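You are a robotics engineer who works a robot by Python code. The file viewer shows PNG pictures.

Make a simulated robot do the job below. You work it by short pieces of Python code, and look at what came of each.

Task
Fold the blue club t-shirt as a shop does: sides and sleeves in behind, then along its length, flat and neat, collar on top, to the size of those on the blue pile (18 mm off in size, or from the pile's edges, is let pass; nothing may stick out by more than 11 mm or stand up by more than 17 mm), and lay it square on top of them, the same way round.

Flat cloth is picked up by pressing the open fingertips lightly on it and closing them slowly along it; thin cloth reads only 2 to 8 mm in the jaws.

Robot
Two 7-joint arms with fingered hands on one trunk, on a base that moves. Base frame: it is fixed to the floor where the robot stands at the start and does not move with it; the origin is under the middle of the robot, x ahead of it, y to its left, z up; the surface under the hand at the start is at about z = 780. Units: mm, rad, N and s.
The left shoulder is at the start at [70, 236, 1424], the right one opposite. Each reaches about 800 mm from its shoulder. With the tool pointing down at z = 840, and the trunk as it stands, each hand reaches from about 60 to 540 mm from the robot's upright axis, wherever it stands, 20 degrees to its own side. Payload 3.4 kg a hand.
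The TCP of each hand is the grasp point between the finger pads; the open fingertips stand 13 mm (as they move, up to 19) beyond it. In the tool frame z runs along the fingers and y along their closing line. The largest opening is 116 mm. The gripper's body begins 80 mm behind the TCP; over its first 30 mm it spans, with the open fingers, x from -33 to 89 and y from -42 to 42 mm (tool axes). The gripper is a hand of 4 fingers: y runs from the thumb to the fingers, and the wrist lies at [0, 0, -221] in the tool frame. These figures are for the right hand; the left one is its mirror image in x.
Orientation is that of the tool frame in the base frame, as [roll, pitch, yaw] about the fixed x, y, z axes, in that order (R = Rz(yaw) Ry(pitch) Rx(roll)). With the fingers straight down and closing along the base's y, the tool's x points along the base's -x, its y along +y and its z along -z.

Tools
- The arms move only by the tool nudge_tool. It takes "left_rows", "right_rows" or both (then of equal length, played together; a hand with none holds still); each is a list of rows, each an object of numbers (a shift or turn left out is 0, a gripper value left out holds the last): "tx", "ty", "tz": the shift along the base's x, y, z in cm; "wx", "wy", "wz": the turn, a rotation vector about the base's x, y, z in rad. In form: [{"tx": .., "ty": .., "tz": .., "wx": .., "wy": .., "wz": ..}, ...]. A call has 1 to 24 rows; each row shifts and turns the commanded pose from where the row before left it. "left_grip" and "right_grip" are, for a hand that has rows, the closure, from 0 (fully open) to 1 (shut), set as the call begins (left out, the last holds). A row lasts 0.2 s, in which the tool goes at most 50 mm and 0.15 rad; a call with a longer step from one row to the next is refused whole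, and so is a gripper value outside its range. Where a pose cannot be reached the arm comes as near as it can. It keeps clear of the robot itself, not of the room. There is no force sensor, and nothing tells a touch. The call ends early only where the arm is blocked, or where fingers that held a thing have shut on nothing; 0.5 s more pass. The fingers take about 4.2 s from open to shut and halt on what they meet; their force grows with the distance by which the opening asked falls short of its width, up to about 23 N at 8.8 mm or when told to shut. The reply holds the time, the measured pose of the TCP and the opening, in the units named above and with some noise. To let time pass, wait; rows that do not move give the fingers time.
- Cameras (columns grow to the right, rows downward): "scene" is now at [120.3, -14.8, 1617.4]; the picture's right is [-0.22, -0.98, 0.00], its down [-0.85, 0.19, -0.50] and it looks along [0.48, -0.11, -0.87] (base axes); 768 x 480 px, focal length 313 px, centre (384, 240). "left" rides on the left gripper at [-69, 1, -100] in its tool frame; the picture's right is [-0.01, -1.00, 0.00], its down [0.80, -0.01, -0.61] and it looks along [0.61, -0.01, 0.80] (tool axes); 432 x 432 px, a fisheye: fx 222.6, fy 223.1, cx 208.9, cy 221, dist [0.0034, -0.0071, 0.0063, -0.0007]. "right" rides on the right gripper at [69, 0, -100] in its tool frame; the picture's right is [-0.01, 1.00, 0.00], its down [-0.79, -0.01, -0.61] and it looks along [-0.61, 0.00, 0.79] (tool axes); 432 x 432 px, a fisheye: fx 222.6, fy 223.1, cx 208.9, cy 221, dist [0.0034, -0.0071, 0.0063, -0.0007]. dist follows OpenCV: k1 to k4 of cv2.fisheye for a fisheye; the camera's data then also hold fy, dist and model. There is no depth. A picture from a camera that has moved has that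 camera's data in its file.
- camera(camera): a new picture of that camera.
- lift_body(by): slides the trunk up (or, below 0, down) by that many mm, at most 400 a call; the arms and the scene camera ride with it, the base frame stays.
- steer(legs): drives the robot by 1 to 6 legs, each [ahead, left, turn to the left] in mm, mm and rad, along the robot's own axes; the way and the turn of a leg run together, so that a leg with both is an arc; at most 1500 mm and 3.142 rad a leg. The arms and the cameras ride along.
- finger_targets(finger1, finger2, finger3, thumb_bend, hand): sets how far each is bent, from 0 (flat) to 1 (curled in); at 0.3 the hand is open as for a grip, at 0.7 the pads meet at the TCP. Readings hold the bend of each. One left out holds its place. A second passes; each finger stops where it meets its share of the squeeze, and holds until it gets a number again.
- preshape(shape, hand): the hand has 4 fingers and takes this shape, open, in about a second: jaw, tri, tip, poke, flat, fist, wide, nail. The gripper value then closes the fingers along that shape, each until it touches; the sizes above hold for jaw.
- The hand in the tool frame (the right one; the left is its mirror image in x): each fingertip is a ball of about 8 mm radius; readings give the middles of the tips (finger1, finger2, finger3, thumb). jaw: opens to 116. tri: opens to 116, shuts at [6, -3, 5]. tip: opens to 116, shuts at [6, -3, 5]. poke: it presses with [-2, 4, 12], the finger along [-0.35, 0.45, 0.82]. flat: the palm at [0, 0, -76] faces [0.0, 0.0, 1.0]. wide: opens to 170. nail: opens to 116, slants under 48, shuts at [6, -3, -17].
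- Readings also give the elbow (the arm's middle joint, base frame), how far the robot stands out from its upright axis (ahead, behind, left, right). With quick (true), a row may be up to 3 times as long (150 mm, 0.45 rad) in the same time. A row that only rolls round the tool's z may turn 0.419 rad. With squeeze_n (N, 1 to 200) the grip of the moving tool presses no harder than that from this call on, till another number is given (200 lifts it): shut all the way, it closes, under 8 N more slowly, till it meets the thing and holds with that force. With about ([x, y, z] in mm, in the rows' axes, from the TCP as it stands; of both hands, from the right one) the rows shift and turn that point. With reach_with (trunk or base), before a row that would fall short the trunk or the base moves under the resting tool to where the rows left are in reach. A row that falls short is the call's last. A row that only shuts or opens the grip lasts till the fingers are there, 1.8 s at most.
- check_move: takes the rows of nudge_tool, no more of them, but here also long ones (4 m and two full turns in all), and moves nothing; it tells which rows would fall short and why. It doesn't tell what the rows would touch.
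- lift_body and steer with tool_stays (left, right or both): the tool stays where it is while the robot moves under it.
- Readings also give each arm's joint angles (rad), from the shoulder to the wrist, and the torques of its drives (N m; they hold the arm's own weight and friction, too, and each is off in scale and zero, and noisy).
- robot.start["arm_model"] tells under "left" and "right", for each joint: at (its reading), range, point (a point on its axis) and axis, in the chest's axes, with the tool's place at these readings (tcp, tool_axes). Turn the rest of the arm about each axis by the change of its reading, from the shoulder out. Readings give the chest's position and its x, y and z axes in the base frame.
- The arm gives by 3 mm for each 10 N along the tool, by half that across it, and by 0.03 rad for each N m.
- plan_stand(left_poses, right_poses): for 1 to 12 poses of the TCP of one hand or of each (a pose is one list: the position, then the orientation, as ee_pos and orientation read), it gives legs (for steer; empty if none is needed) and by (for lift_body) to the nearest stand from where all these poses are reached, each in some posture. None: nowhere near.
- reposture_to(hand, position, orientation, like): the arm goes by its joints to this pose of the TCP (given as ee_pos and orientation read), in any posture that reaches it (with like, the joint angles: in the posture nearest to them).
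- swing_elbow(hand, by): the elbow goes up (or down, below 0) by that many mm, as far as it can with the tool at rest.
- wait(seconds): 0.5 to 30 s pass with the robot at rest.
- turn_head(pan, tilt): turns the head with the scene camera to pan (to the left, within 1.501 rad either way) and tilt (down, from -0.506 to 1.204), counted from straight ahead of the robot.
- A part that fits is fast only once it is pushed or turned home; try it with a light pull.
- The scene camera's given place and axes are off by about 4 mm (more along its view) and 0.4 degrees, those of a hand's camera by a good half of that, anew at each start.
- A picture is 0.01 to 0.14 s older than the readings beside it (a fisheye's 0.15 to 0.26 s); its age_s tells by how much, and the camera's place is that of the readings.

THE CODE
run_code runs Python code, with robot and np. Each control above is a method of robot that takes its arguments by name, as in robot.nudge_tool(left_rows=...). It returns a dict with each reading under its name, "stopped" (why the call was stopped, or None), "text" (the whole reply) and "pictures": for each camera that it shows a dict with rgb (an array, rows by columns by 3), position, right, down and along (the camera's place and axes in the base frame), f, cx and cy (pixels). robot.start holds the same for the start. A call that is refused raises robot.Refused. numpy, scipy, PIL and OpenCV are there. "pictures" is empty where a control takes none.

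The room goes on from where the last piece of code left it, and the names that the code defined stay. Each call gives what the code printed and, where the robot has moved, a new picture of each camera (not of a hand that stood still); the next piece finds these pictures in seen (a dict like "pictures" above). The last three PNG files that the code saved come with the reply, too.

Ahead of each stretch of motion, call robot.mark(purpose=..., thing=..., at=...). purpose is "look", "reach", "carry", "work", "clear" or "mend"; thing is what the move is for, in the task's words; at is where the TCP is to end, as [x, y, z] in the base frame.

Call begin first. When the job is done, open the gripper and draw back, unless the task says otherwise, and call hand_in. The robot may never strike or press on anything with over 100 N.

Request:
begin()

```text
The code runs in /workdir/runs/start0.
clock: 0.0
left_ee_pos: [460.1, 143.2, 1002.8]
left_orientation: [-3.141, -0.002, 3.142]
left_opening: 115.9
left_shape: jaw
left_bend: [0.3, 0.3, 0.3, 0.3]
left_fingertips: [[-20.0, 66.1, 5.7], [18.6, 65.7, 5.6], [18.7, -65.8, 5.0], [-18.9, -66.0, 4.8]]
left_joint angles: [0.74, 0.564, -1.098, 1.595, -2.246, 1.541, -0.698]
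left_joint torques: [10.11, 0.74, 5.37, 3.07, -0.03, -0.08, 0.01]
left_elbow: [245.0, 361.0, 1252.0]
right_ee_pos: [521.6, -208.2, 980.5]
right_orientation: [-3.14, -0.002, -3.142]
right_opening: 115.9
right_shape: jaw
right_bend: [0.3, 0.3, 0.3, 0.3]
right_fingertips: [[19.4, 65.7, 4.6], [-19.6, 66.8, 4.5], [-19.3, -66.1, 4.7], [18.6, -66.3, 5.4]]
right_joint angles: [0.6, 0.38, -0.653, 1.258, 0.625, -1.587, -1.134]
right_joint torques: [11.79, 1.88, 4.27, 4.2, -0.18, 0.02, 0.13]
right_elbow: [236.0, -321.0, 1222.0]
trunk travel left (down, up): [-930.0, 10.0]
robot x, y, heading: [-0.7, 0.6, 0.005]
stands out: [570.0, 260.0, 440.0, 400.0]
chest position: [4.1, -0.1, 1423.8]
chest axes: [[1.0, 0.0, -0.0029], [0.0, 1.0, 0.0], [0.0029, 0.0, 1.0]]
head pan, tilt: [-0.22, 1.049]
at 0 s; pictures: scene, right, left
```

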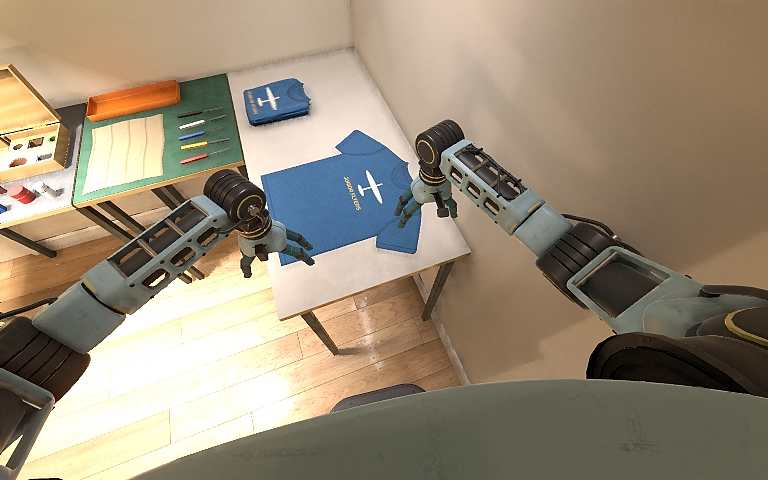

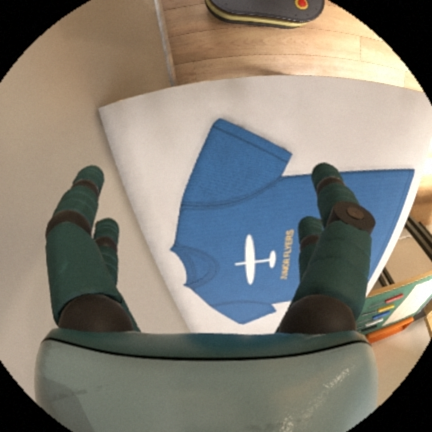

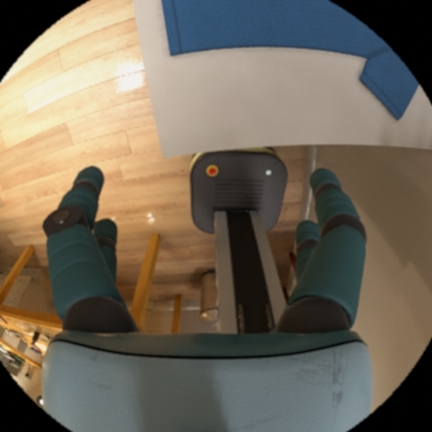

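```python
import numpy as np, cv2
from PIL import Image
s=robot.start
print(s.keys())
for k,v in s['pictures'].items():
    print(k,{a:(b if a!='rgb' else b.shape) for a,b in v.items()})
print(s['arm_model'])
im=s['pictures']['scene']['rgb']
Image.fromarray(im[30:340,220:500]).resize((1120,1240),Image.LANCZOS).save('a.png')
```

```text
dict_keys(['stopped', 'text', 'clock', 'left_ee_pos', 'left_orientation', 'left_opening', 'left_shape', 'left_bend', 'left_fingertips', 'left_joint angles', 'left_joint torques', 'left_elbow', 'right_ee_pos', 'right_orientation', 'right_opening', 'right_shape', 'right_bend', 'right_fingertips', 'right_joint angles', 'right_joint torques', 'right_elbow', 'trunk travel left (down, up)', 'robot x, y, heading', 'stands out', 'chest position', 'chest axes', 'head pan, tilt', 'pictures', 'arm_model'])
scene {'position': array([ 120.3,  -14.8, 1617.4]), 'right': array([-2.187e-01, -9.758e-01,  6.000e-04]), 'down': array([-0.847 ,  0.1895, -0.4966]), 'along': array([ 0.4845, -0.1091, -0.868 ]), 'f': 313.0, 'cx': 384.0, 'cy': 240.0, 'age_s': 0.049, 'rgb': (480, 768, 3)}
right {'position': array([ 453.2, -208.4, 1081.9]), 'right': array([ 0.0079,  1.    , -0.0014]), 'down': array([ 0.7973, -0.0055,  0.6035]), 'along': array([ 0.6035, -0.0059, -0.7973]), 'f': 222.6, 'cx': 208.9, 'cy': 221.0, 'fy': 223.1, 'dist': array([ 0.0034, -0.0071,  0.0063, -0.0007]), 'model': 'fisheye', 'age_s': 0.18, 'rgb': (432, 432, 3)}
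left {'position': array([ 530.2,  144.9, 1103.1]), 'right': array([ 9.8e-03, -1.0e+00,  2.0e-04]), 'down': array([-0.7926, -0.0076,  0.6097]), 'along': array([-0.6097, -0.0061, -0.7926]), 'f': 222.6, 'cx': 208.9, 'cy': 221.0, 'fy': 223.1, 'dist': array([ 0.0034, -0.0071,  0.0063, -0.0007]), 'model': 'fisheye', 'age_s': 0.165, 'rgb': (432, 432, 3)}
{'left': {'at': [0.74089, 0.56392, -1.09764, 1.59541, -2.24694, 1.54165, -0.69848], 'range': [[-1.15192, 2.96706], [-0.40143, 2.56563], [-2.56563, 2.56563], [0.03491, 2.51327], [-2.86234, 2.86234], [-2.00713, 2.00713], [-3.00197, 3.00197]], 'point': [[65.9, 169.3, 0.3], [65.9, 236.2, 0.3], [112.9, 280.0, -50.8], [241.3, 360.8, -171.0], [320.6, 301.2, -191.4], [453.3, 143.3, -196.9], [453.6, 143.3, -251.9]], 'axis': [[0.0, -1.0, 0.0], [0.7359, 0.0, 0.6771], [-0.5722, -0.5345, 0.622], [-0.4901, -0.3852, -0.7819], [-0.6433, 0.7652, 0.0262], [0.7655, 0.6434, 0.0034], [-0.0045, 0.0, 1.0]], 'slides': [False, False, False, False, False, False, False], 'tcp': [454.3, 143.3, -418.3], 'tool_axes': [[-1.0, -0.0004, -0.0045], [-0.0004, 1.0, 0.0], [0.0045, 0.0, -1.0]]}, 'right': {'at': [0.60109, 0.37961, -0.65258, 1.25873, 0.62518, -1.58563, -1.13481], 'range': [[-1.15192, 2.96706], [-0.40143, 2.56563], [-2.56563, 2.56563], [0.03491, 2.51327], [-2.86234, 2.86234], [-2.00713, 2.00713], [-3.00197, 3.00197]], 'point': [[65.9, -169.1, 0.3], [65.9, -236.0, 0.3], [109.2, -266.4, -62.4], [232.6, -321.2, -201.2], [328.1, -295.2, -222.6], [515.0, -207.9, -218.8], [515.3, -208.0, -273.8]], 'axis': [[0.0, -1.0, 0.0], [-0.8231, 0.0, -0.5679], [0.5274, -0.3706, -0.7645], [0.3327, -0.7379, 0.5872], [0.9059, 0.423, 0.0183], [0.423, -0.9061, 0.0027], [0.0042, -0.001, -1.0]], 'slides': [False, False, False, False, False, False, False], 'tcp': [516.0, -208.1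, -440.2], 'tool_axes': [[-1.0, -0.0008, -0.0042], [-0.0008, 1.0, -0.001], [0.0042, -0.001, -1.0]]}}
at 0 s; pictures: a.png
```

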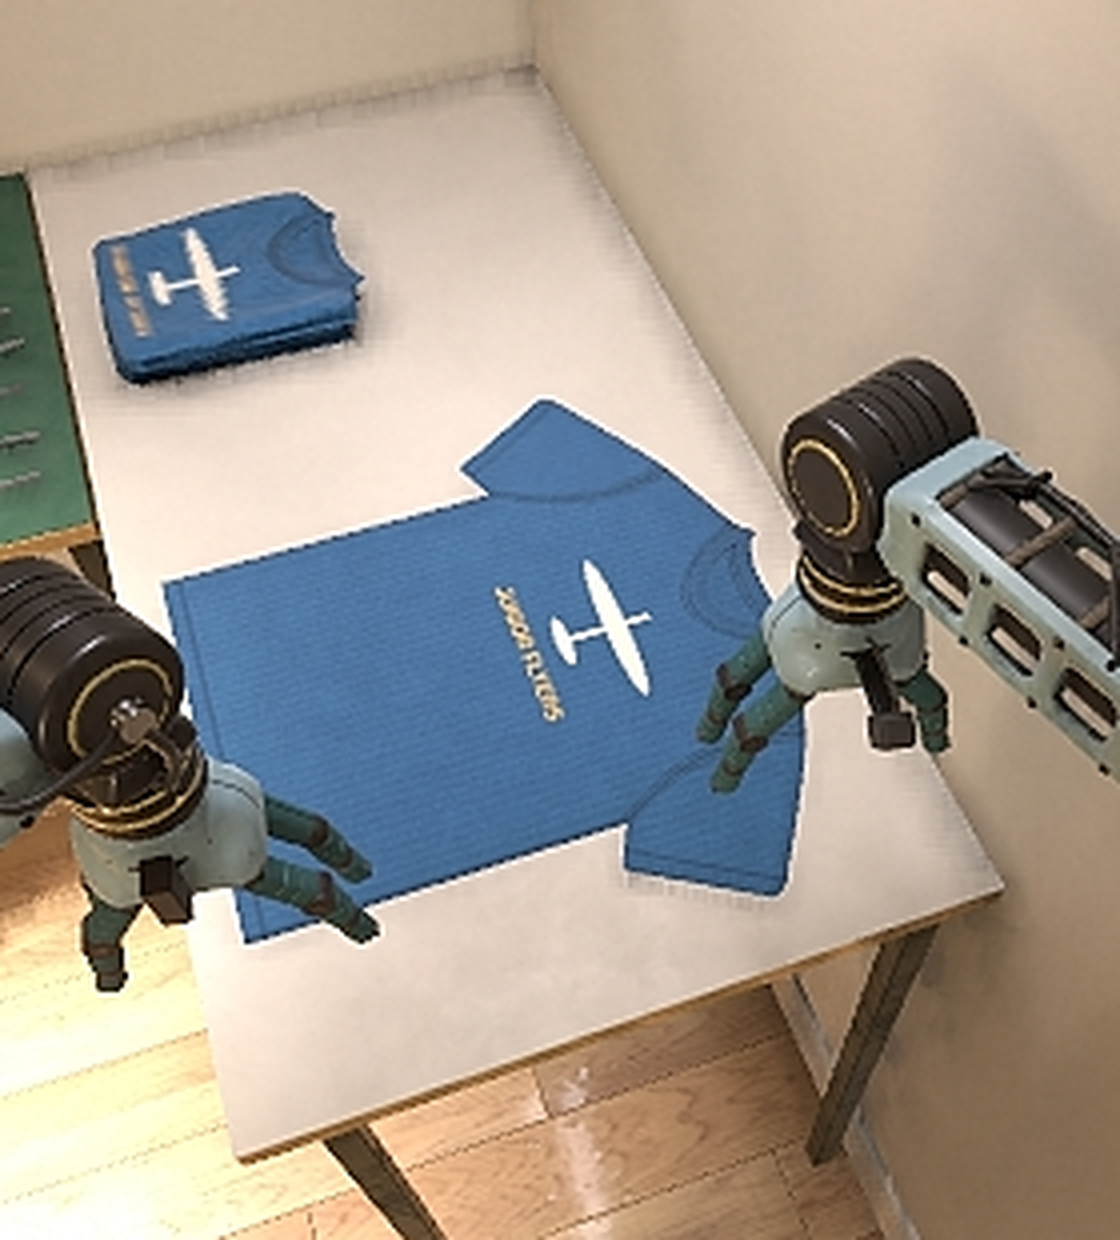

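```python
from PIL import ImageDraw
def proj(c,P):
    P=np.asarray(P,float); d=P-c['position']
    x=d@c['right']; y=d@c['down']; z=d@c['along']
    if c.get('model')=='fisheye':
        r=np.hypot(x,y); th=np.arctan2(r,z); k=c['dist']
        td=th*(1+k[0]*th**2+k[1]*th**4+k[2]*th**6+k[3]*th**8)
        sc=td/np.maximum(r,1e-9)
        return np.stack([c['cx']+c['f']*x*sc,c['cy']+c['fy']*y*sc],-1)
    z=np.where(z>1,z,np.nan)
    return np.stack([c['cx']+c['f']*x/z,c['cy']+c['f']*y/z],-1)
def ray(c,u,v):
    if c.get('model')=='fisheye':
        a=(u-c['cx'])/c['f']; b=(v-c['cy'])/c['fy']; td=np.hypot(a,b); th=td; k=c['dist']
        for i in range(20): th=td/(1+k[0]*th**2+k[1]*th**4+k[2]*th**6+k[3]*th**8)
        d=np.cos(th)*c['along']+np.sin(th)*(a*c['right']+b*c['down'])/max(td,1e-9)
    else:
        d=c['along']+(u-c['cx'])/c['f']*c['right']+(v-c['cy'])/c['f']*c['down']
    return d/np.linalg.norm(d)
def bp(c,u,v,z):
    d=ray(c,u,v); return c['position']+d*(z-c['position'][2])/d[2]
def tri(*obs):
    A=np.zeros((3,3)); b=np.zeros(3)
    for c,u,v in obs:
        d=ray(c,u,v); M=np.eye(3)-np.outer(d,d); A+=M; b+=M@c['position']
    p=np.linalg.solve(A,b)
    return p,[float(np.linalg.norm(np.cross(p-c['position'],ray(c,u,v)))) for c,u,v in obs]
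def ortho(c,z,xr=(330,1330),yr=(-420,280),s=1.0,grid=50,name=None):
    xs=np.arange(xr[1],xr[0],-1/s); ys=np.arange(yr[1],yr[0],-1/s)
    X,Y=np.meshgrid(xs,ys,indexing='ij')
    uv=proj(c,np.stack([X,Y,np.full_like(X,z)],-1)).astype(np.float32)
    uv=np.nan_to_num(uv,nan=-10)
    o=cv2.remap(np.ascontiguousarray(c['rgb']),uv[...,0],uv[...,1],cv2.INTER_CUBIC)
    if name:
        I=Image.fromarray(o).convert('RGBA'); L=Image.new('RGBA',I.size,(0,0,0,0)); D=ImageDraw.Draw(L)
        if grid:
            for x in range(int(np.ceil(xr[0]/grid))*grid,int(xr[1])+1,grid):
                r=(xr[1]-x)*s; D.line([(0,r),(I.size[0],r)],fill=(255,0,0,70)); D.text((2,r),str(x),fill=(255,0,0,255))
            for y in range(int(np.ceil(yr[0]/grid))*grid,int(yr[1])+1,grid):
                q=(yr[1]-y)*s; D.line([(q,0),(q,I.size[1])],fill=(255,0,0,70)); D.text((q+2,2),str(y),fill=(255,0,0,255))
        Image.alpha_composite(I,L).convert('RGB').save(name)
    return o
P0=robot.start['pictures']
ortho(P0['scene'],780,xr=(330,1450),name='a.png')
ortho(P0['right'],780,xr=(330,1130),name='b.png')
ortho(P0['left'],780,xr=(330,830),name='c.png')
```

```text
at 0 s; pictures: a.png, b.png, c.png
```

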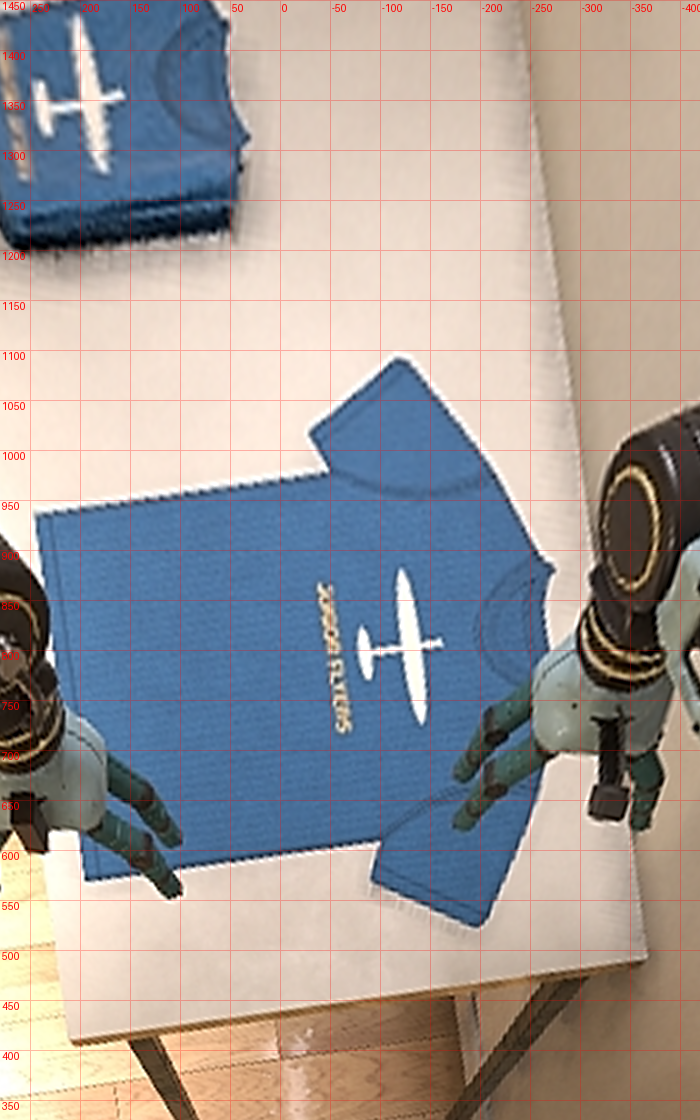

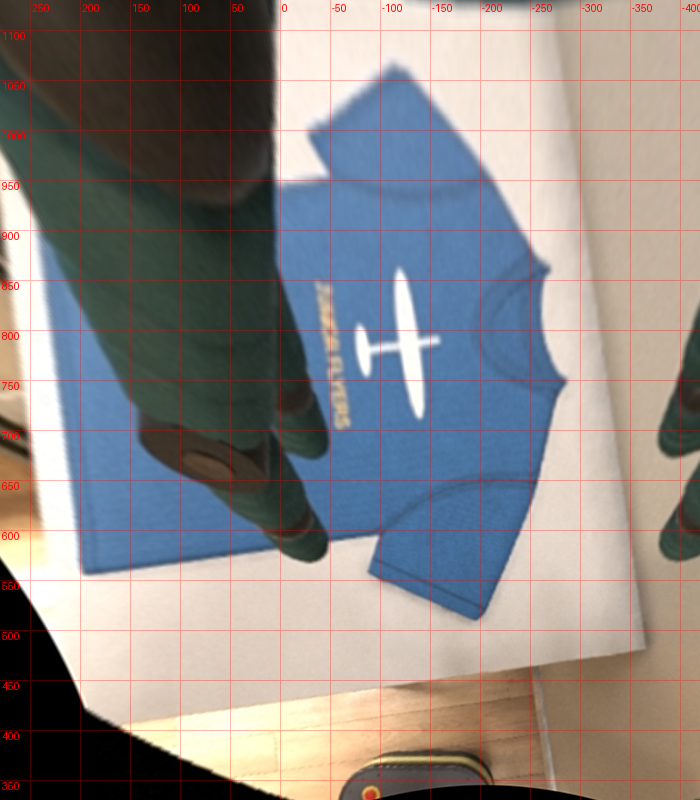

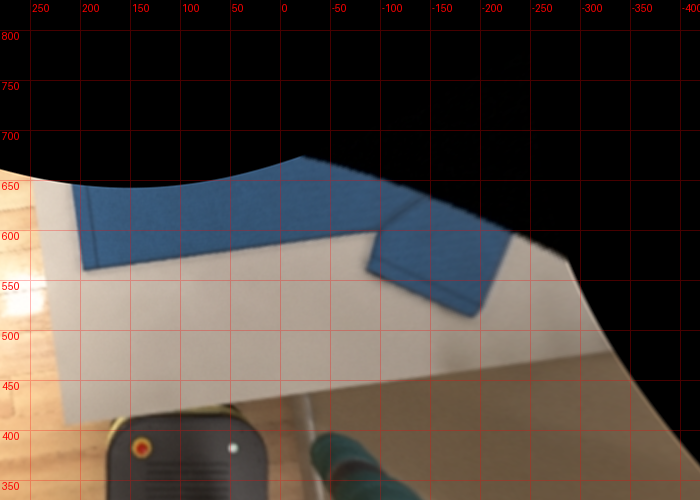

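```python
ortho(P0['scene'],780,xr=(200,1900),yr=(-600,1400),s=0.6,grid=100,name='a.png')
ortho(P0['scene'],0,xr=(-100,2000),yr=(-700,1500),s=0.5,grid=100,name='b.png')
ortho(P0['left'],0,xr=(-1200,1200),yr=(-900,1500),s=0.45,grid=100,name='c.png')
```

```text
at 0 s; pictures: a.png, b.png, c.png
```

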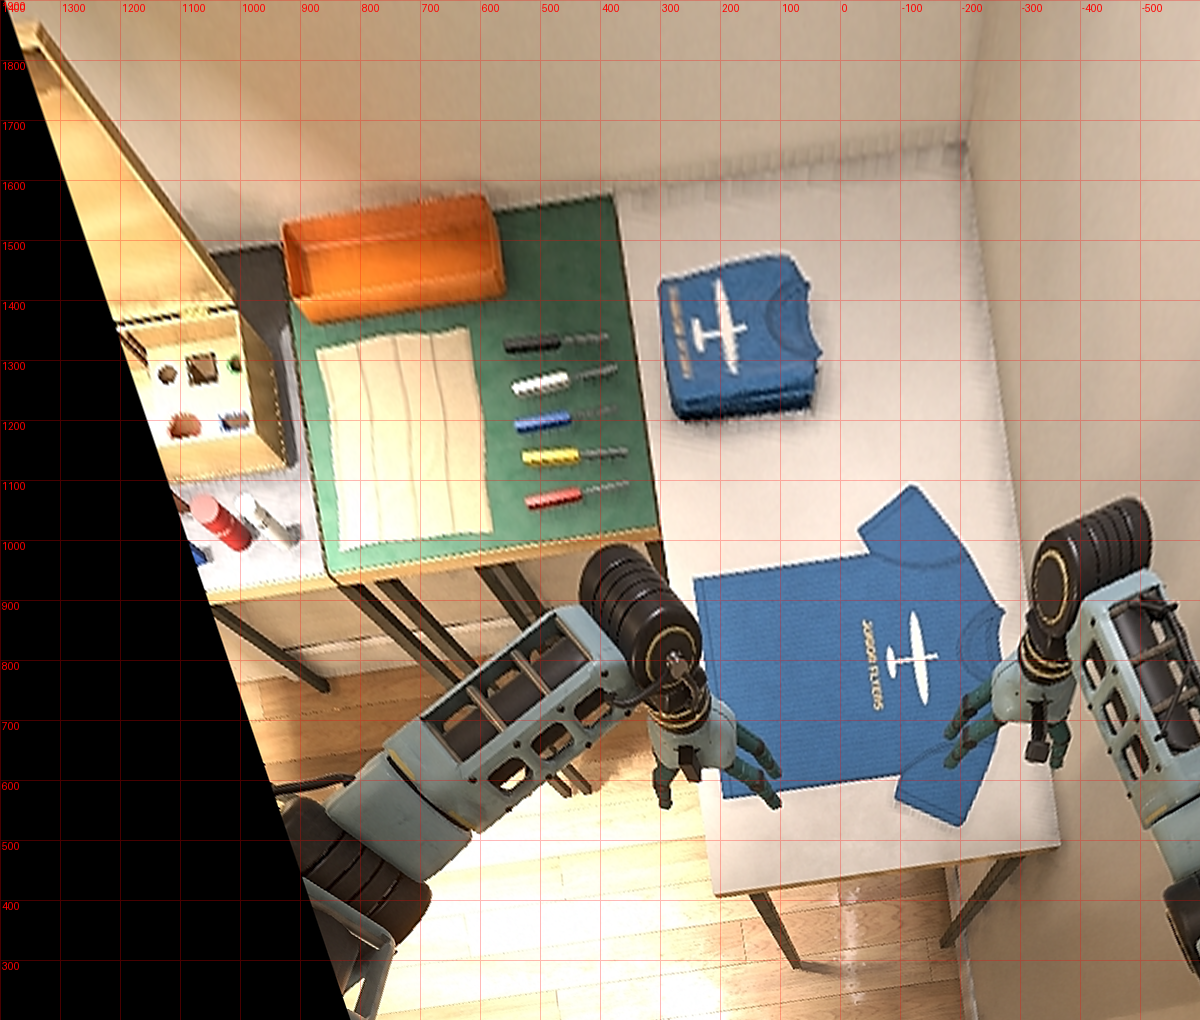

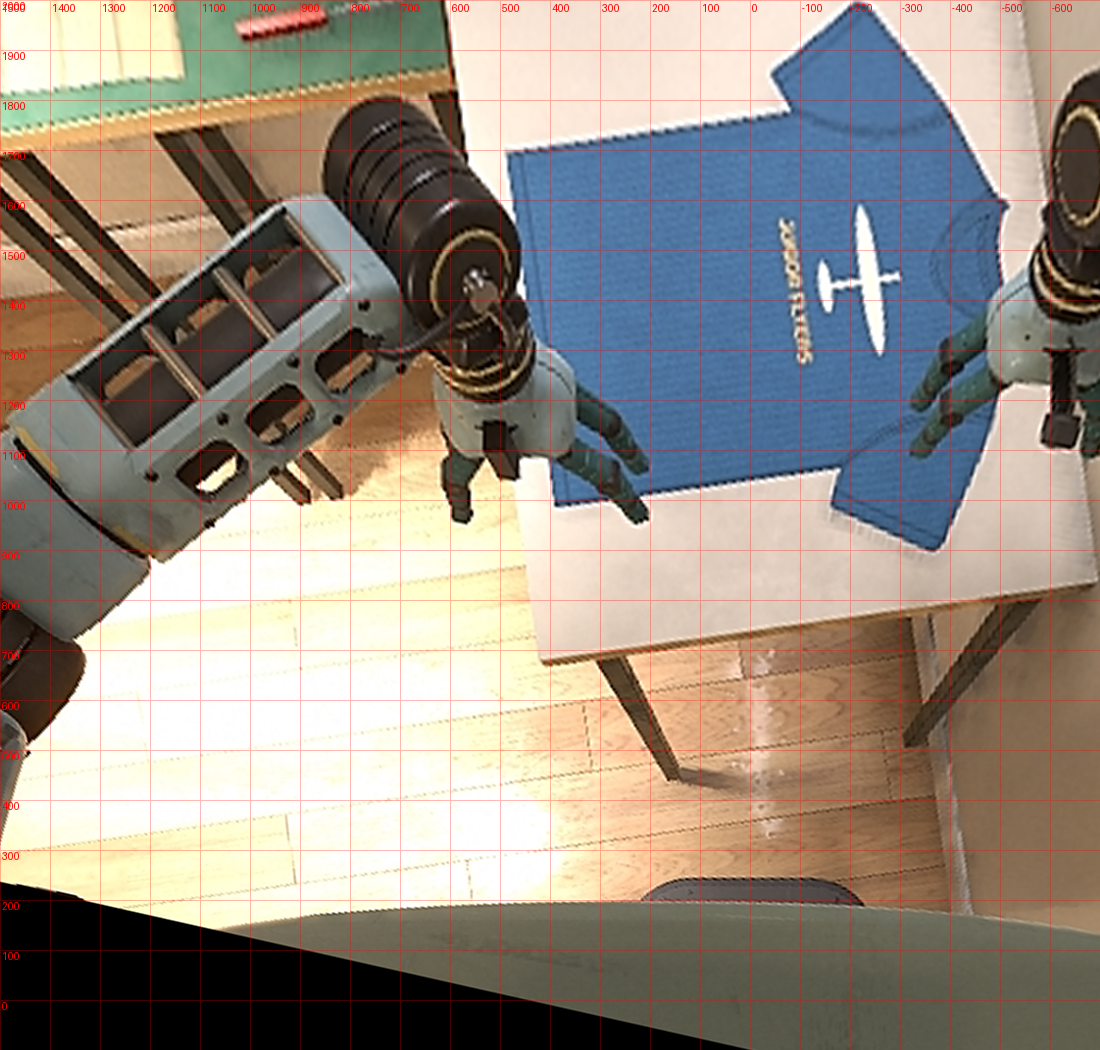

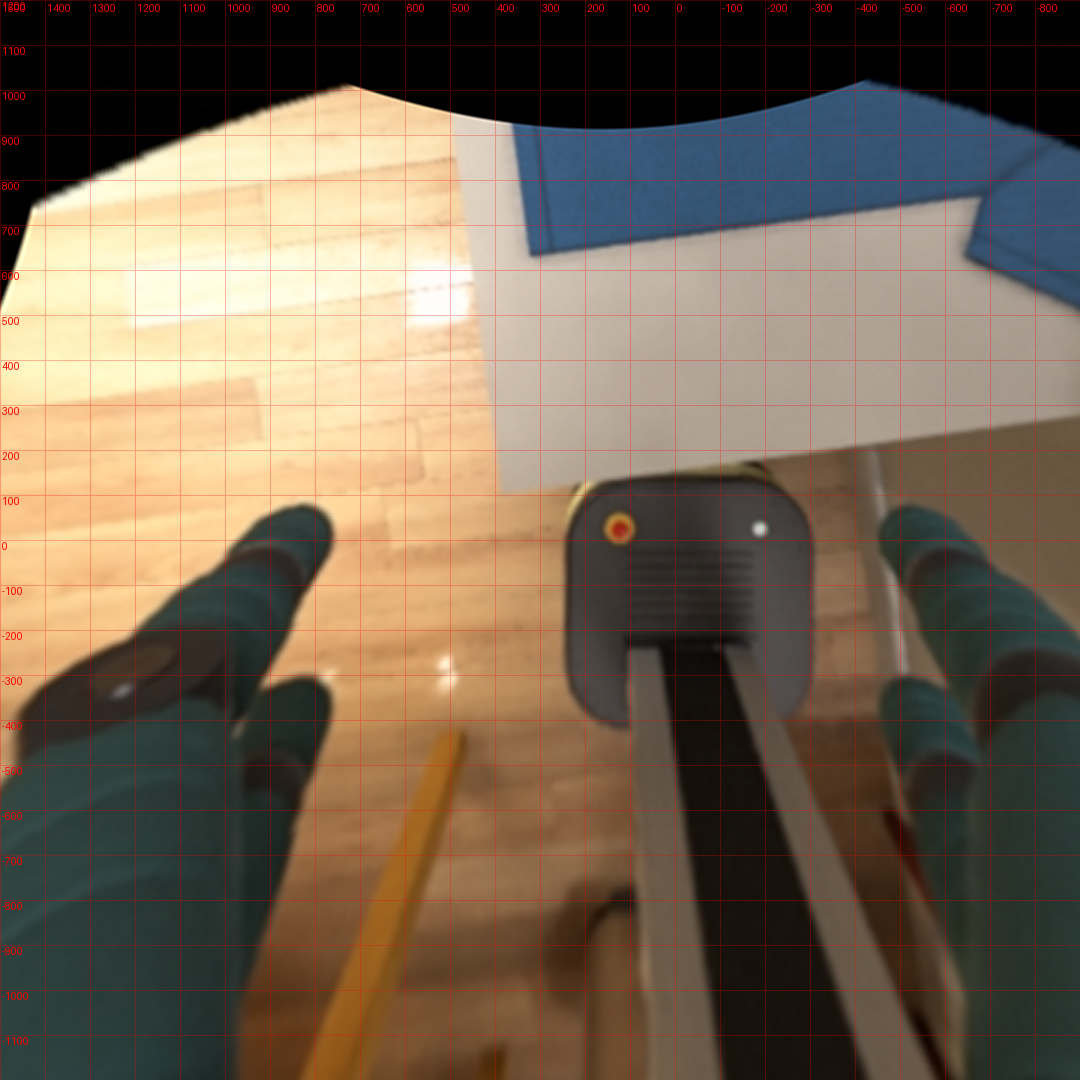

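```python
def avgpic(name,n=6):
    L=[robot.camera(camera=name)['pictures'][name] for i in range(n)]
    c=dict(L[-1]); c['rgb']=np.clip(np.mean([l['rgb'].astype(float) for l in L],0)+0.5,0,255).astype(np.uint8)
    for k in ['position','right','down','along']: c[k]=np.mean([l[k] for l in L],0)
    return c
S0=avgpic('scene'); R0=avgpic('right'); L0=avgpic('left')
def crop(c,u0,v0,u1,v1,k,name):
    I=Image.fromarray(c['rgb'][v0:v1,u0:u1]).resize(((u1-u0)*k,(v1-v0)*k),Image.BICUBIC)
    I.save(name)
crop(S0,235,65,325,135,12,'a.png')
crop(R0,150,100,432,340,4,'b.png')
crop(S0,330,120,440,265,8,'c.png')
print(S0['position'],R0['position'],L0['position'])
```

```text
[ 120.3  -14.8 1617.4] [ 453.2 -208.4 1081.9] [ 530.2  144.9 1103.1]
at 0 s; pictures: a.png, b.png, c.png
```

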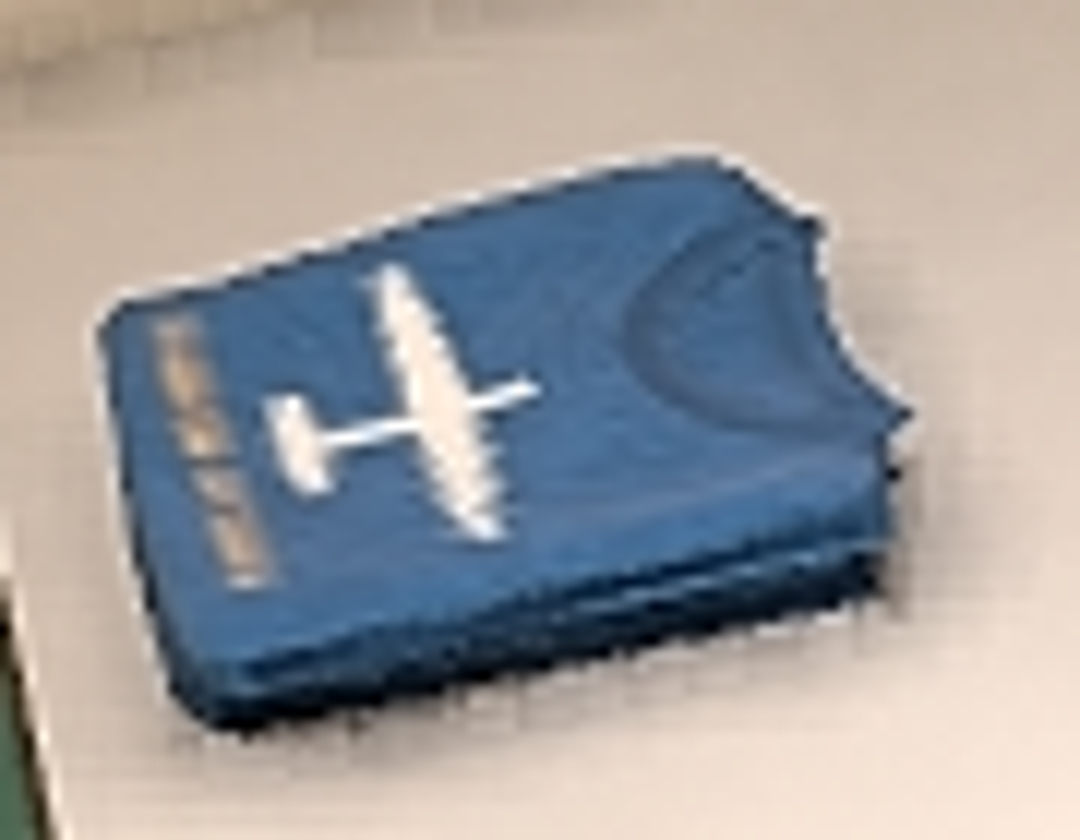

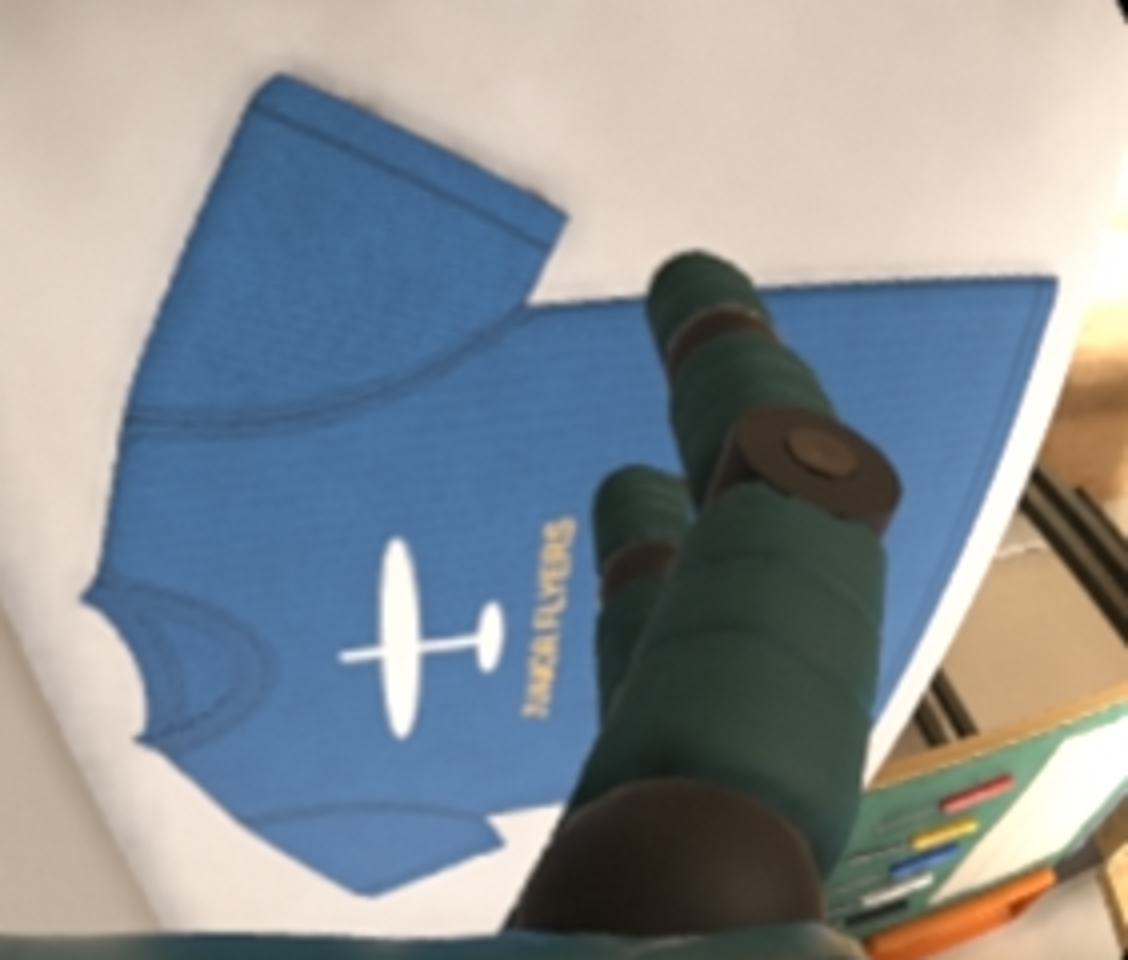

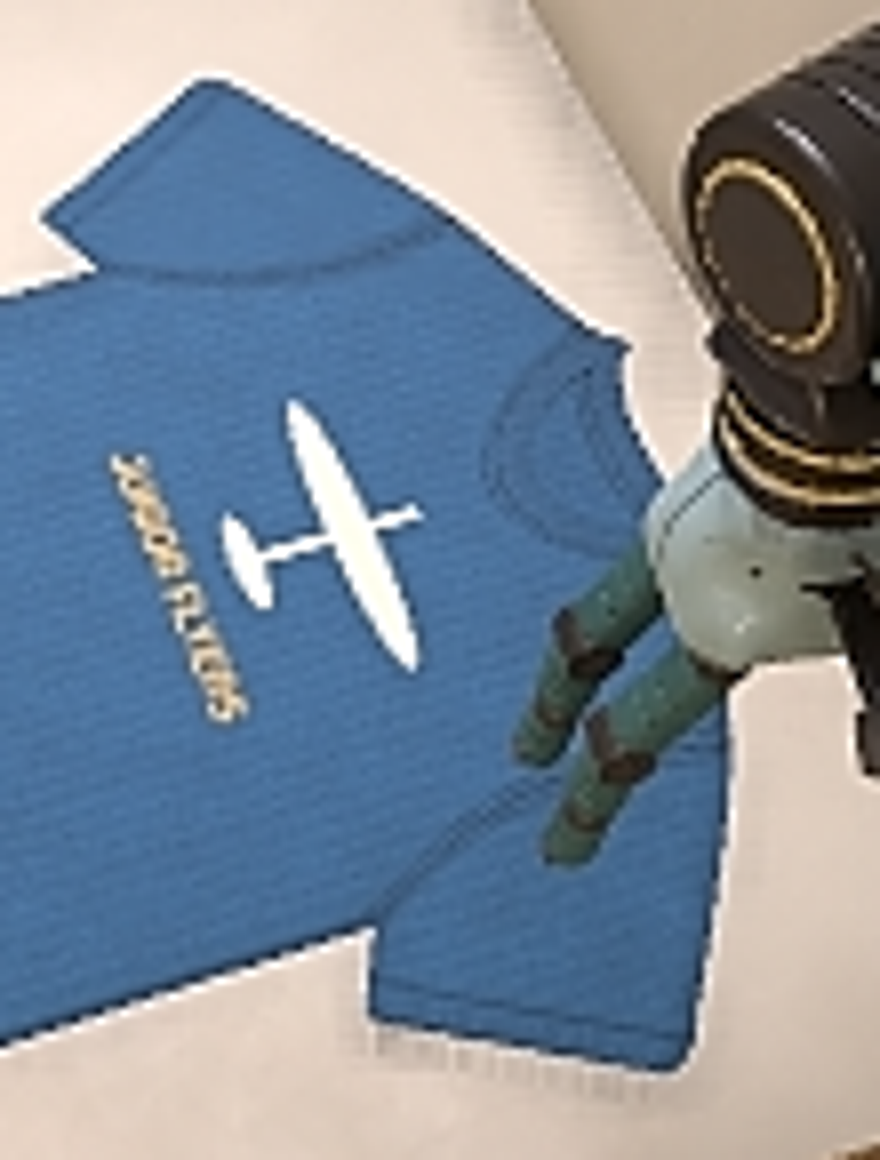

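```python
crop(L0,140,0,432,170,4,'a.png')
crop(S0,230,160,350,330,7,'b.png')
crop(S0,390,170,490,270,10,'c.png')
```

```text
at 0 s; pictures: a.png, b.png, c.png
```

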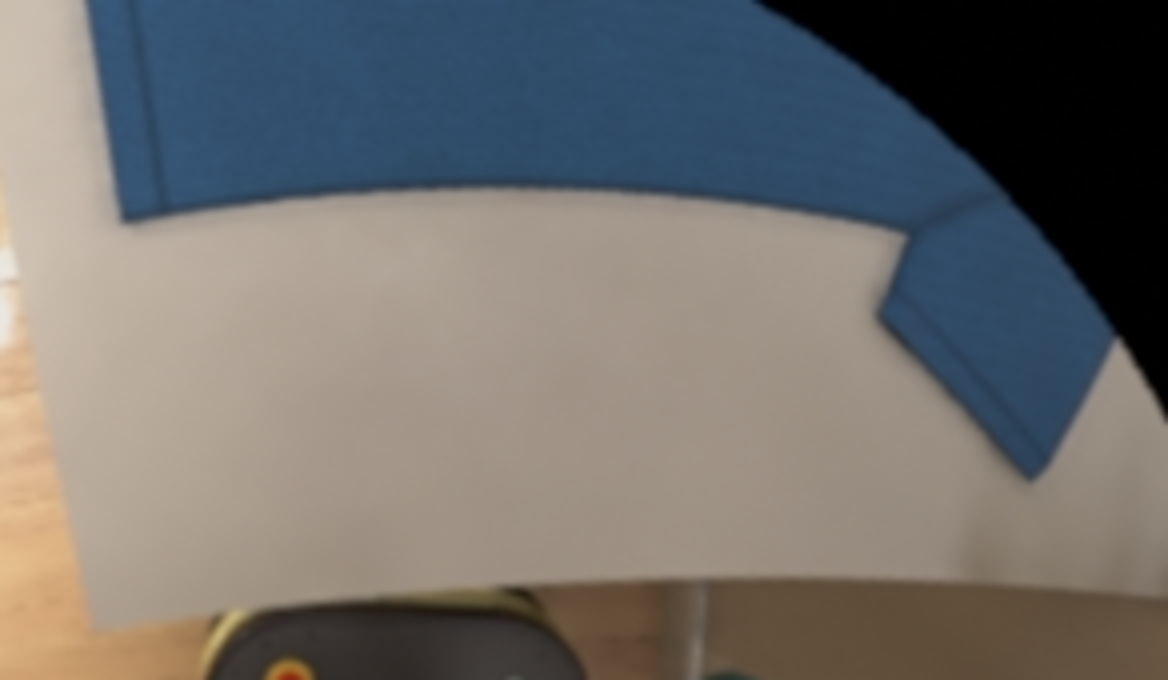

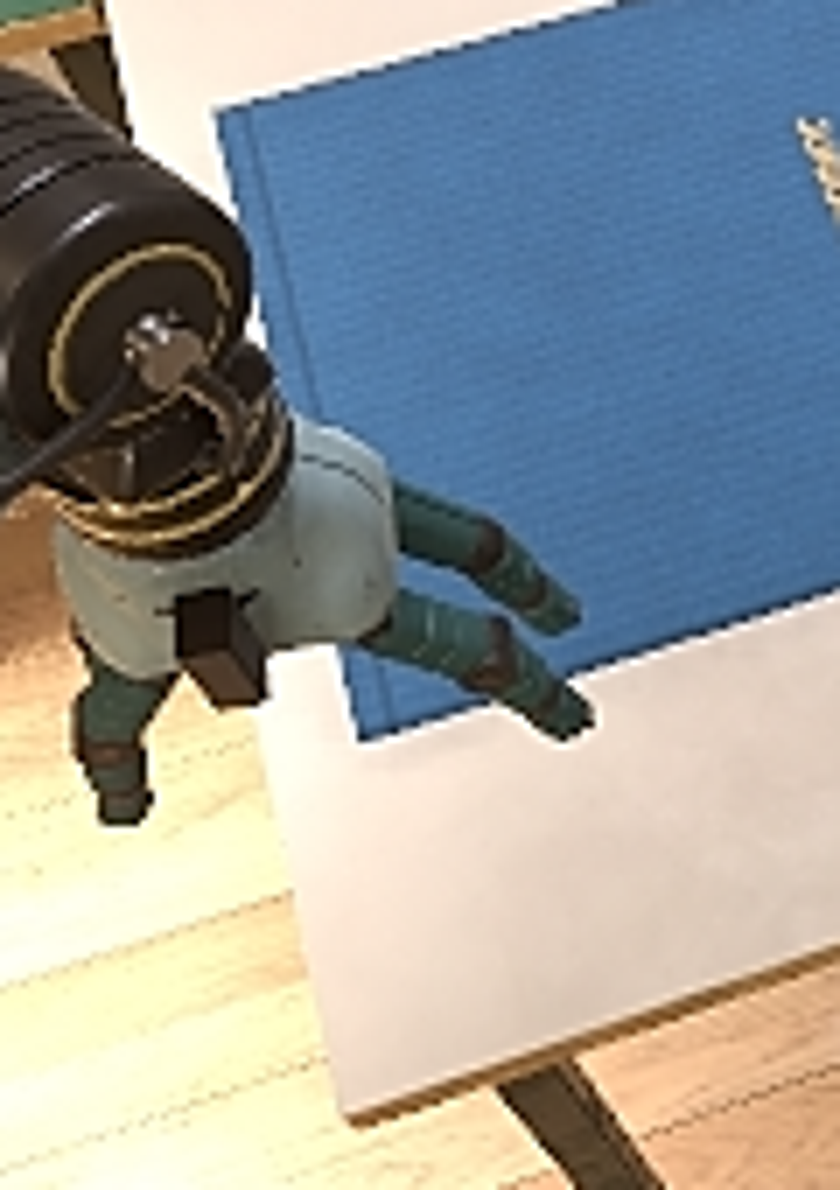

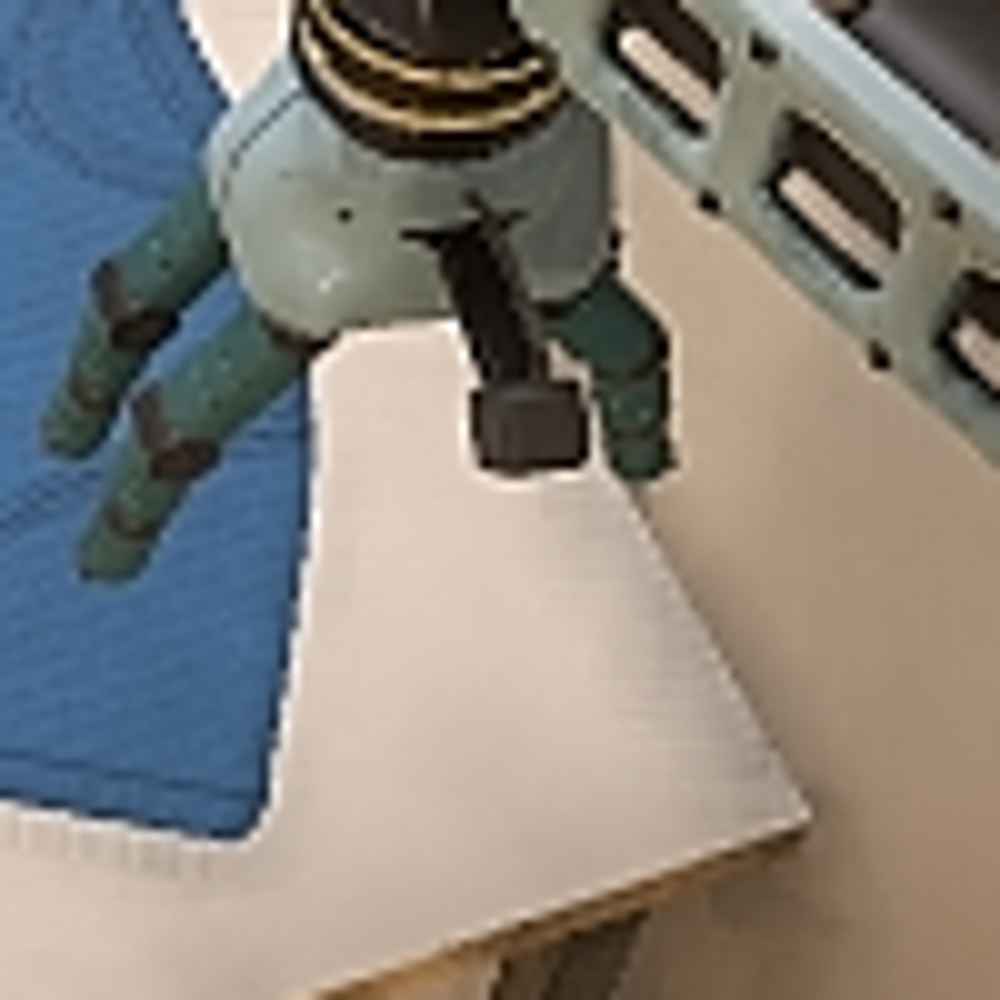

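```python
from scipy.optimize import least_squares
from scipy.spatial.transform import Rotation as Rot
def cr(o,k): return lambda X,Y:(o[0]+X/k,o[1]+Y/k)
r_=cr((150,100),4); s1=cr((330,120),8); l_=cr((140,0),4); s2=cr((230,160),7); s3=cr((390,170),10)
F={
'n_slv_in':dict(right=r_(569,216),scene=s1(369,1019),left=l_(877,316)),
'n_pit':dict(right=r_(529,304),scene=s1(376,927),left=l_(908,235)),
'n_hem':dict(right=r_(1058,277),scene=s2(359,742),left=l_(122,222)),
'n_slv_tip':dict(right=r_(279,73),scene=s1(680,1074),left=l_(1031,483)),
'f_col':dict(right=r_(135,740),scene=s1(630,343)),
'n_col':dict(right=r_(80,598)),
'f_slv_in':dict(right=r_(505,846),scene=s1(41,216)),
'f_pit':dict(right=r_(489,816),scene=s1(98,268)),
'f_slv_tip':dict(right=r_(370,897),scene=s1(208,78)),
'f_hem':dict(scene=s2(215,110)),
'wing_n':dict(right=r_(397,537),scene=s1(415,671)),
'wing_f':dict(right=r_(402,740),scene=s1(292,400)),
'nose':dict(right=r_(339,658),scene=s1(421,512)),
'tail_n':dict(right=r_(493,601),scene=s1(268,609)),
'tail_f':dict(right=r_(488,673),scene=s1(228,517)),
'T_nl':dict(scene=s2(342,1116),left=l_(96,632)),
'T_nr':dict(scene=s3(812,819),right=(98.5,108)),
}
def corr(c,p):
    c=dict(c); B=np.stack([c['right'],c['down'],c['along']],1)
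    U,_,Vt=np.linalg.svd(B); B=U@Vt
    c['position']=c['position']+B@p[:3]; B=B@Rot.from_rotvec(p[3:6]).as_matrix()
    c['right'],c['down'],c['along']=B.T
    return c
C0=dict(scene=S0,right=R0,left=L0); names=list(F)
def tips(r,h):
    R=Rot.from_euler('xyz',r[h+'_orientation']).as_matrix()
    return np.array(r[h+'_ee_pos'])+np.array(r[h+'_fingertips'])@R.T
print(proj(S0,tips(robot.start,'right')),proj(S0,tips(robot.start,'left')))
print(s3(108,556),s3(72,432),s3(641,452),s2(572,722),s2(560,615),s2(122,808))
def res(x):
    cs={k:corr(C0[k],x[6*i:6*i+6]) for i,k in enumerate(C0)}; z=x[18]; o=[]
    for j,n in enumerate(names):
        P=np.r_[x[19+2*j:21+2*j],z-(2 if n[0]=='T' else 0)]
        for k,uv in F[n].items(): o+=list((proj(cs[k],P)-uv)/0.5)
    for i,k in enumerate(C0):
        m=1 if k=='scene' else .55
        o+=list(x[6*i:6*i+3]/(np.array([3,3,5])*m))+list(x[6*i+3:6*i+6]/(0.006*m))
    o.append((z-782)/6)
    return np.array(o)
x0=np.r_[np.zeros(18),782,np.concatenate([bp(C0[list(F[n])[0]],*list(F[n].values())[0],782)[:2] for n in names])]
sol=least_squares(res,x0); x=sol.x
print(np.round(x[:18].reshape(3,6),4),x[18],np.sqrt(np.mean(sol.fun**2)))
print('sd z',np.sqrt(np.linalg.inv(sol.jac.T@sol.jac)[18,18]))
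PT={n:x[19+2*j:21+2*j] for j,n in enumerate(names)}
for n in PT: print(n,PT[n].round(1))
CAL={k:x[6*i:6*i+6] for i,k in enumerate(C0)}
print(proj(corr(S0,CAL['scene']),tips(robot.start,'right')),proj(corr(S0,CAL['scene']),tips(robot.start,'left')))
```

```text
[[400.85355028 227.95725624]
 [396.57134312 214.97989656]
 [447.82486377 205.55878029]
 [452.73617182 217.90557991]] [[248.61621563 260.83962011]
 [248.94877179 276.63110348]
 [310.44956286 264.34264755]
 [308.76141293 249.45817112]]
(400.8, 225.6) (397.2, 213.2) (454.1, 215.2) (311.7142857142857, 263.1428571428571) (310.0, 247.85714285714286) (247.42857142857142, 275.42857142857144)
[[-7.451e-01  3.506e-01  1.973e-01 -7.700e-03 -1.200e-03 -1.100e-03]
 [-1.311e-01  2.324e-01  9.306e-01 -3.300e-03 -1.800e-03  1.700e-03]
 [ 9.990e-02  4.811e-01 -1.095e-01 -5.000e-04  1.400e-03 -1.100e-03]] 780.329094465817 0.3458948002848597
sd z 2.4508699856446836
n_slv_in [560.  -87.3]
n_pit [597.7 -97.7]
n_hem [558.8 196.4]
n_slv_tip [ 511.9 -195.3]
f_col [ 865.9 -270.4]
n_col [ 751.2 -286.7]
f_slv_in [1002.5  -25.9]
f_pit [961.9 -46.4]
f_slv_tip [1073.2 -115.4]
f_hem [921.5 245.5]
wing_n [ 713.8 -139. ]
wing_f [ 867.8 -117.9]
nose [ 794.6 -159.8]
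tail_n [756.7 -86. ]
tail_f [810.2 -78.4]
T_nl [402.8 213.3]
T_nr [ 483.4 -364.9]
[[401.58033372 225.40175125]
 [397.30629203 212.40587071]
 [448.64303885 203.01892258]
 [453.53471377 215.39247203]] [[249.41809308 258.09906259]
 [249.79319825 273.86279546]
 [311.19545085 261.67040856]
 [309.48982077 246.79841904]]
at 0 s; pictures: none, as the robot has not moved
```

```python
TH=0.138; O=np.array([402.8,213.3]); A=np.array([np.cos(TH),np.sin(TH)]); Bv=np.array([-np.sin(TH),np.cos(TH)])
def ab(p): d=np.asarray(p)[...,:2]-O; return np.stack([d@A,d@Bv],-1)
def W(a,b,z): return np.r_[O+a*A+b*Bv,z]
for n in PT: print(n,ab(PT[n]).round(1))
def cc(name,c): return corr(c,CAL[name])
def orthoT(c,z,ar=(0,650),br=(-600,50),s=1.5,grid=50,name=None,gam=1.0,pts=None):
    as_=ar[1]-(np.arange(int((ar[1]-ar[0])*s))+.5)/s; bs=br[1]-(np.arange(int((br[1]-br[0])*s))+.5)/s
    X,Y=np.meshgrid(as_,bs,indexing='ij')
    P=np.stack([O[0]+X*A[0]+Y*Bv[0],O[1]+X*A[1]+Y*Bv[1],np.full_like(X,z)],-1)
    uv=np.nan_to_num(proj(c,P)-0.5,nan=-10).astype(np.float32)
    o=cv2.remap(np.ascontiguousarray(c['rgb']),uv[...,0],uv[...,1],cv2.INTER_CUBIC)
    if name:
        oo=(255*(o/255.)**gam).astype(np.uint8)
        I=Image.fromarray(oo).convert('RGBA'); L=Image.new('RGBA',I.size,(0,0,0,0)); D=ImageDraw.Draw(L)
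        if grid:
            for x in range(int(np.ceil(ar[0]/grid))*grid,int(ar[1])+1,grid):
                r=(ar[1]-x)*s; D.line([(0,r),(I.size[0],r)],fill=(255,0,0,60)); D.text((2,r),str(x),fill=(255,0,0,255))
            for y in range(int(np.ceil(br[0]/grid))*grid,int(br[1])+1,grid):
                q=(br[1]-y)*s; D.line([(q,0),(q,I.size[1])],fill=(255,0,0,60)); D.text((q+2,2),str(y),fill=(255,0,0,255))
        if pts is not None:
            for a,b in pts:
                q=(br[1]-b)*s; r=(ar[1]-a)*s; D.ellipse([q-3,r-3,q+3,r+3],outline=(255,255,0,255))
        Image.alpha_composite(I,L).convert('RGB').save(name)
    return o
orthoT(cc('scene',S0),780,ar=(0,680),name='a.png')
orthoT(cc('scene',S0),815,ar=(720,1060),br=(-340,10),s=3,grid=20,name='b.png',gam=0.7)
orthoT(cc('scene',S0),780,ar=(720,1060),br=(-340,10),s=3,grid=20,name='c.png',gam=0.7)
```

```text
n_slv_in [ 114.4 -319.4]
n_pit [ 150.3 -334.9]
n_hem [152.2 -38.2]
n_slv_tip [  51.9 -419.8]
f_col [ 392.2 -542.9]
n_col [ 276.3 -543.2]
f_slv_in [ 561.1 -319.4]
f_pit [ 518.1 -334.1]
f_slv_tip [ 618.8 -417.8]
f_hem [518.2 -39.5]
wing_n [ 259.5 -391.7]
wing_f [ 415. -392.]
nose [ 336.8 -423.4]
tail_n [ 309.4 -345.1]
tail_f [ 363.4 -345. ]
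T_nl [ 0. -0.]
T_nr [ 3.000e-01 -5.838e+02]
at 0 s; pictures: a.png, b.png, c.png
```

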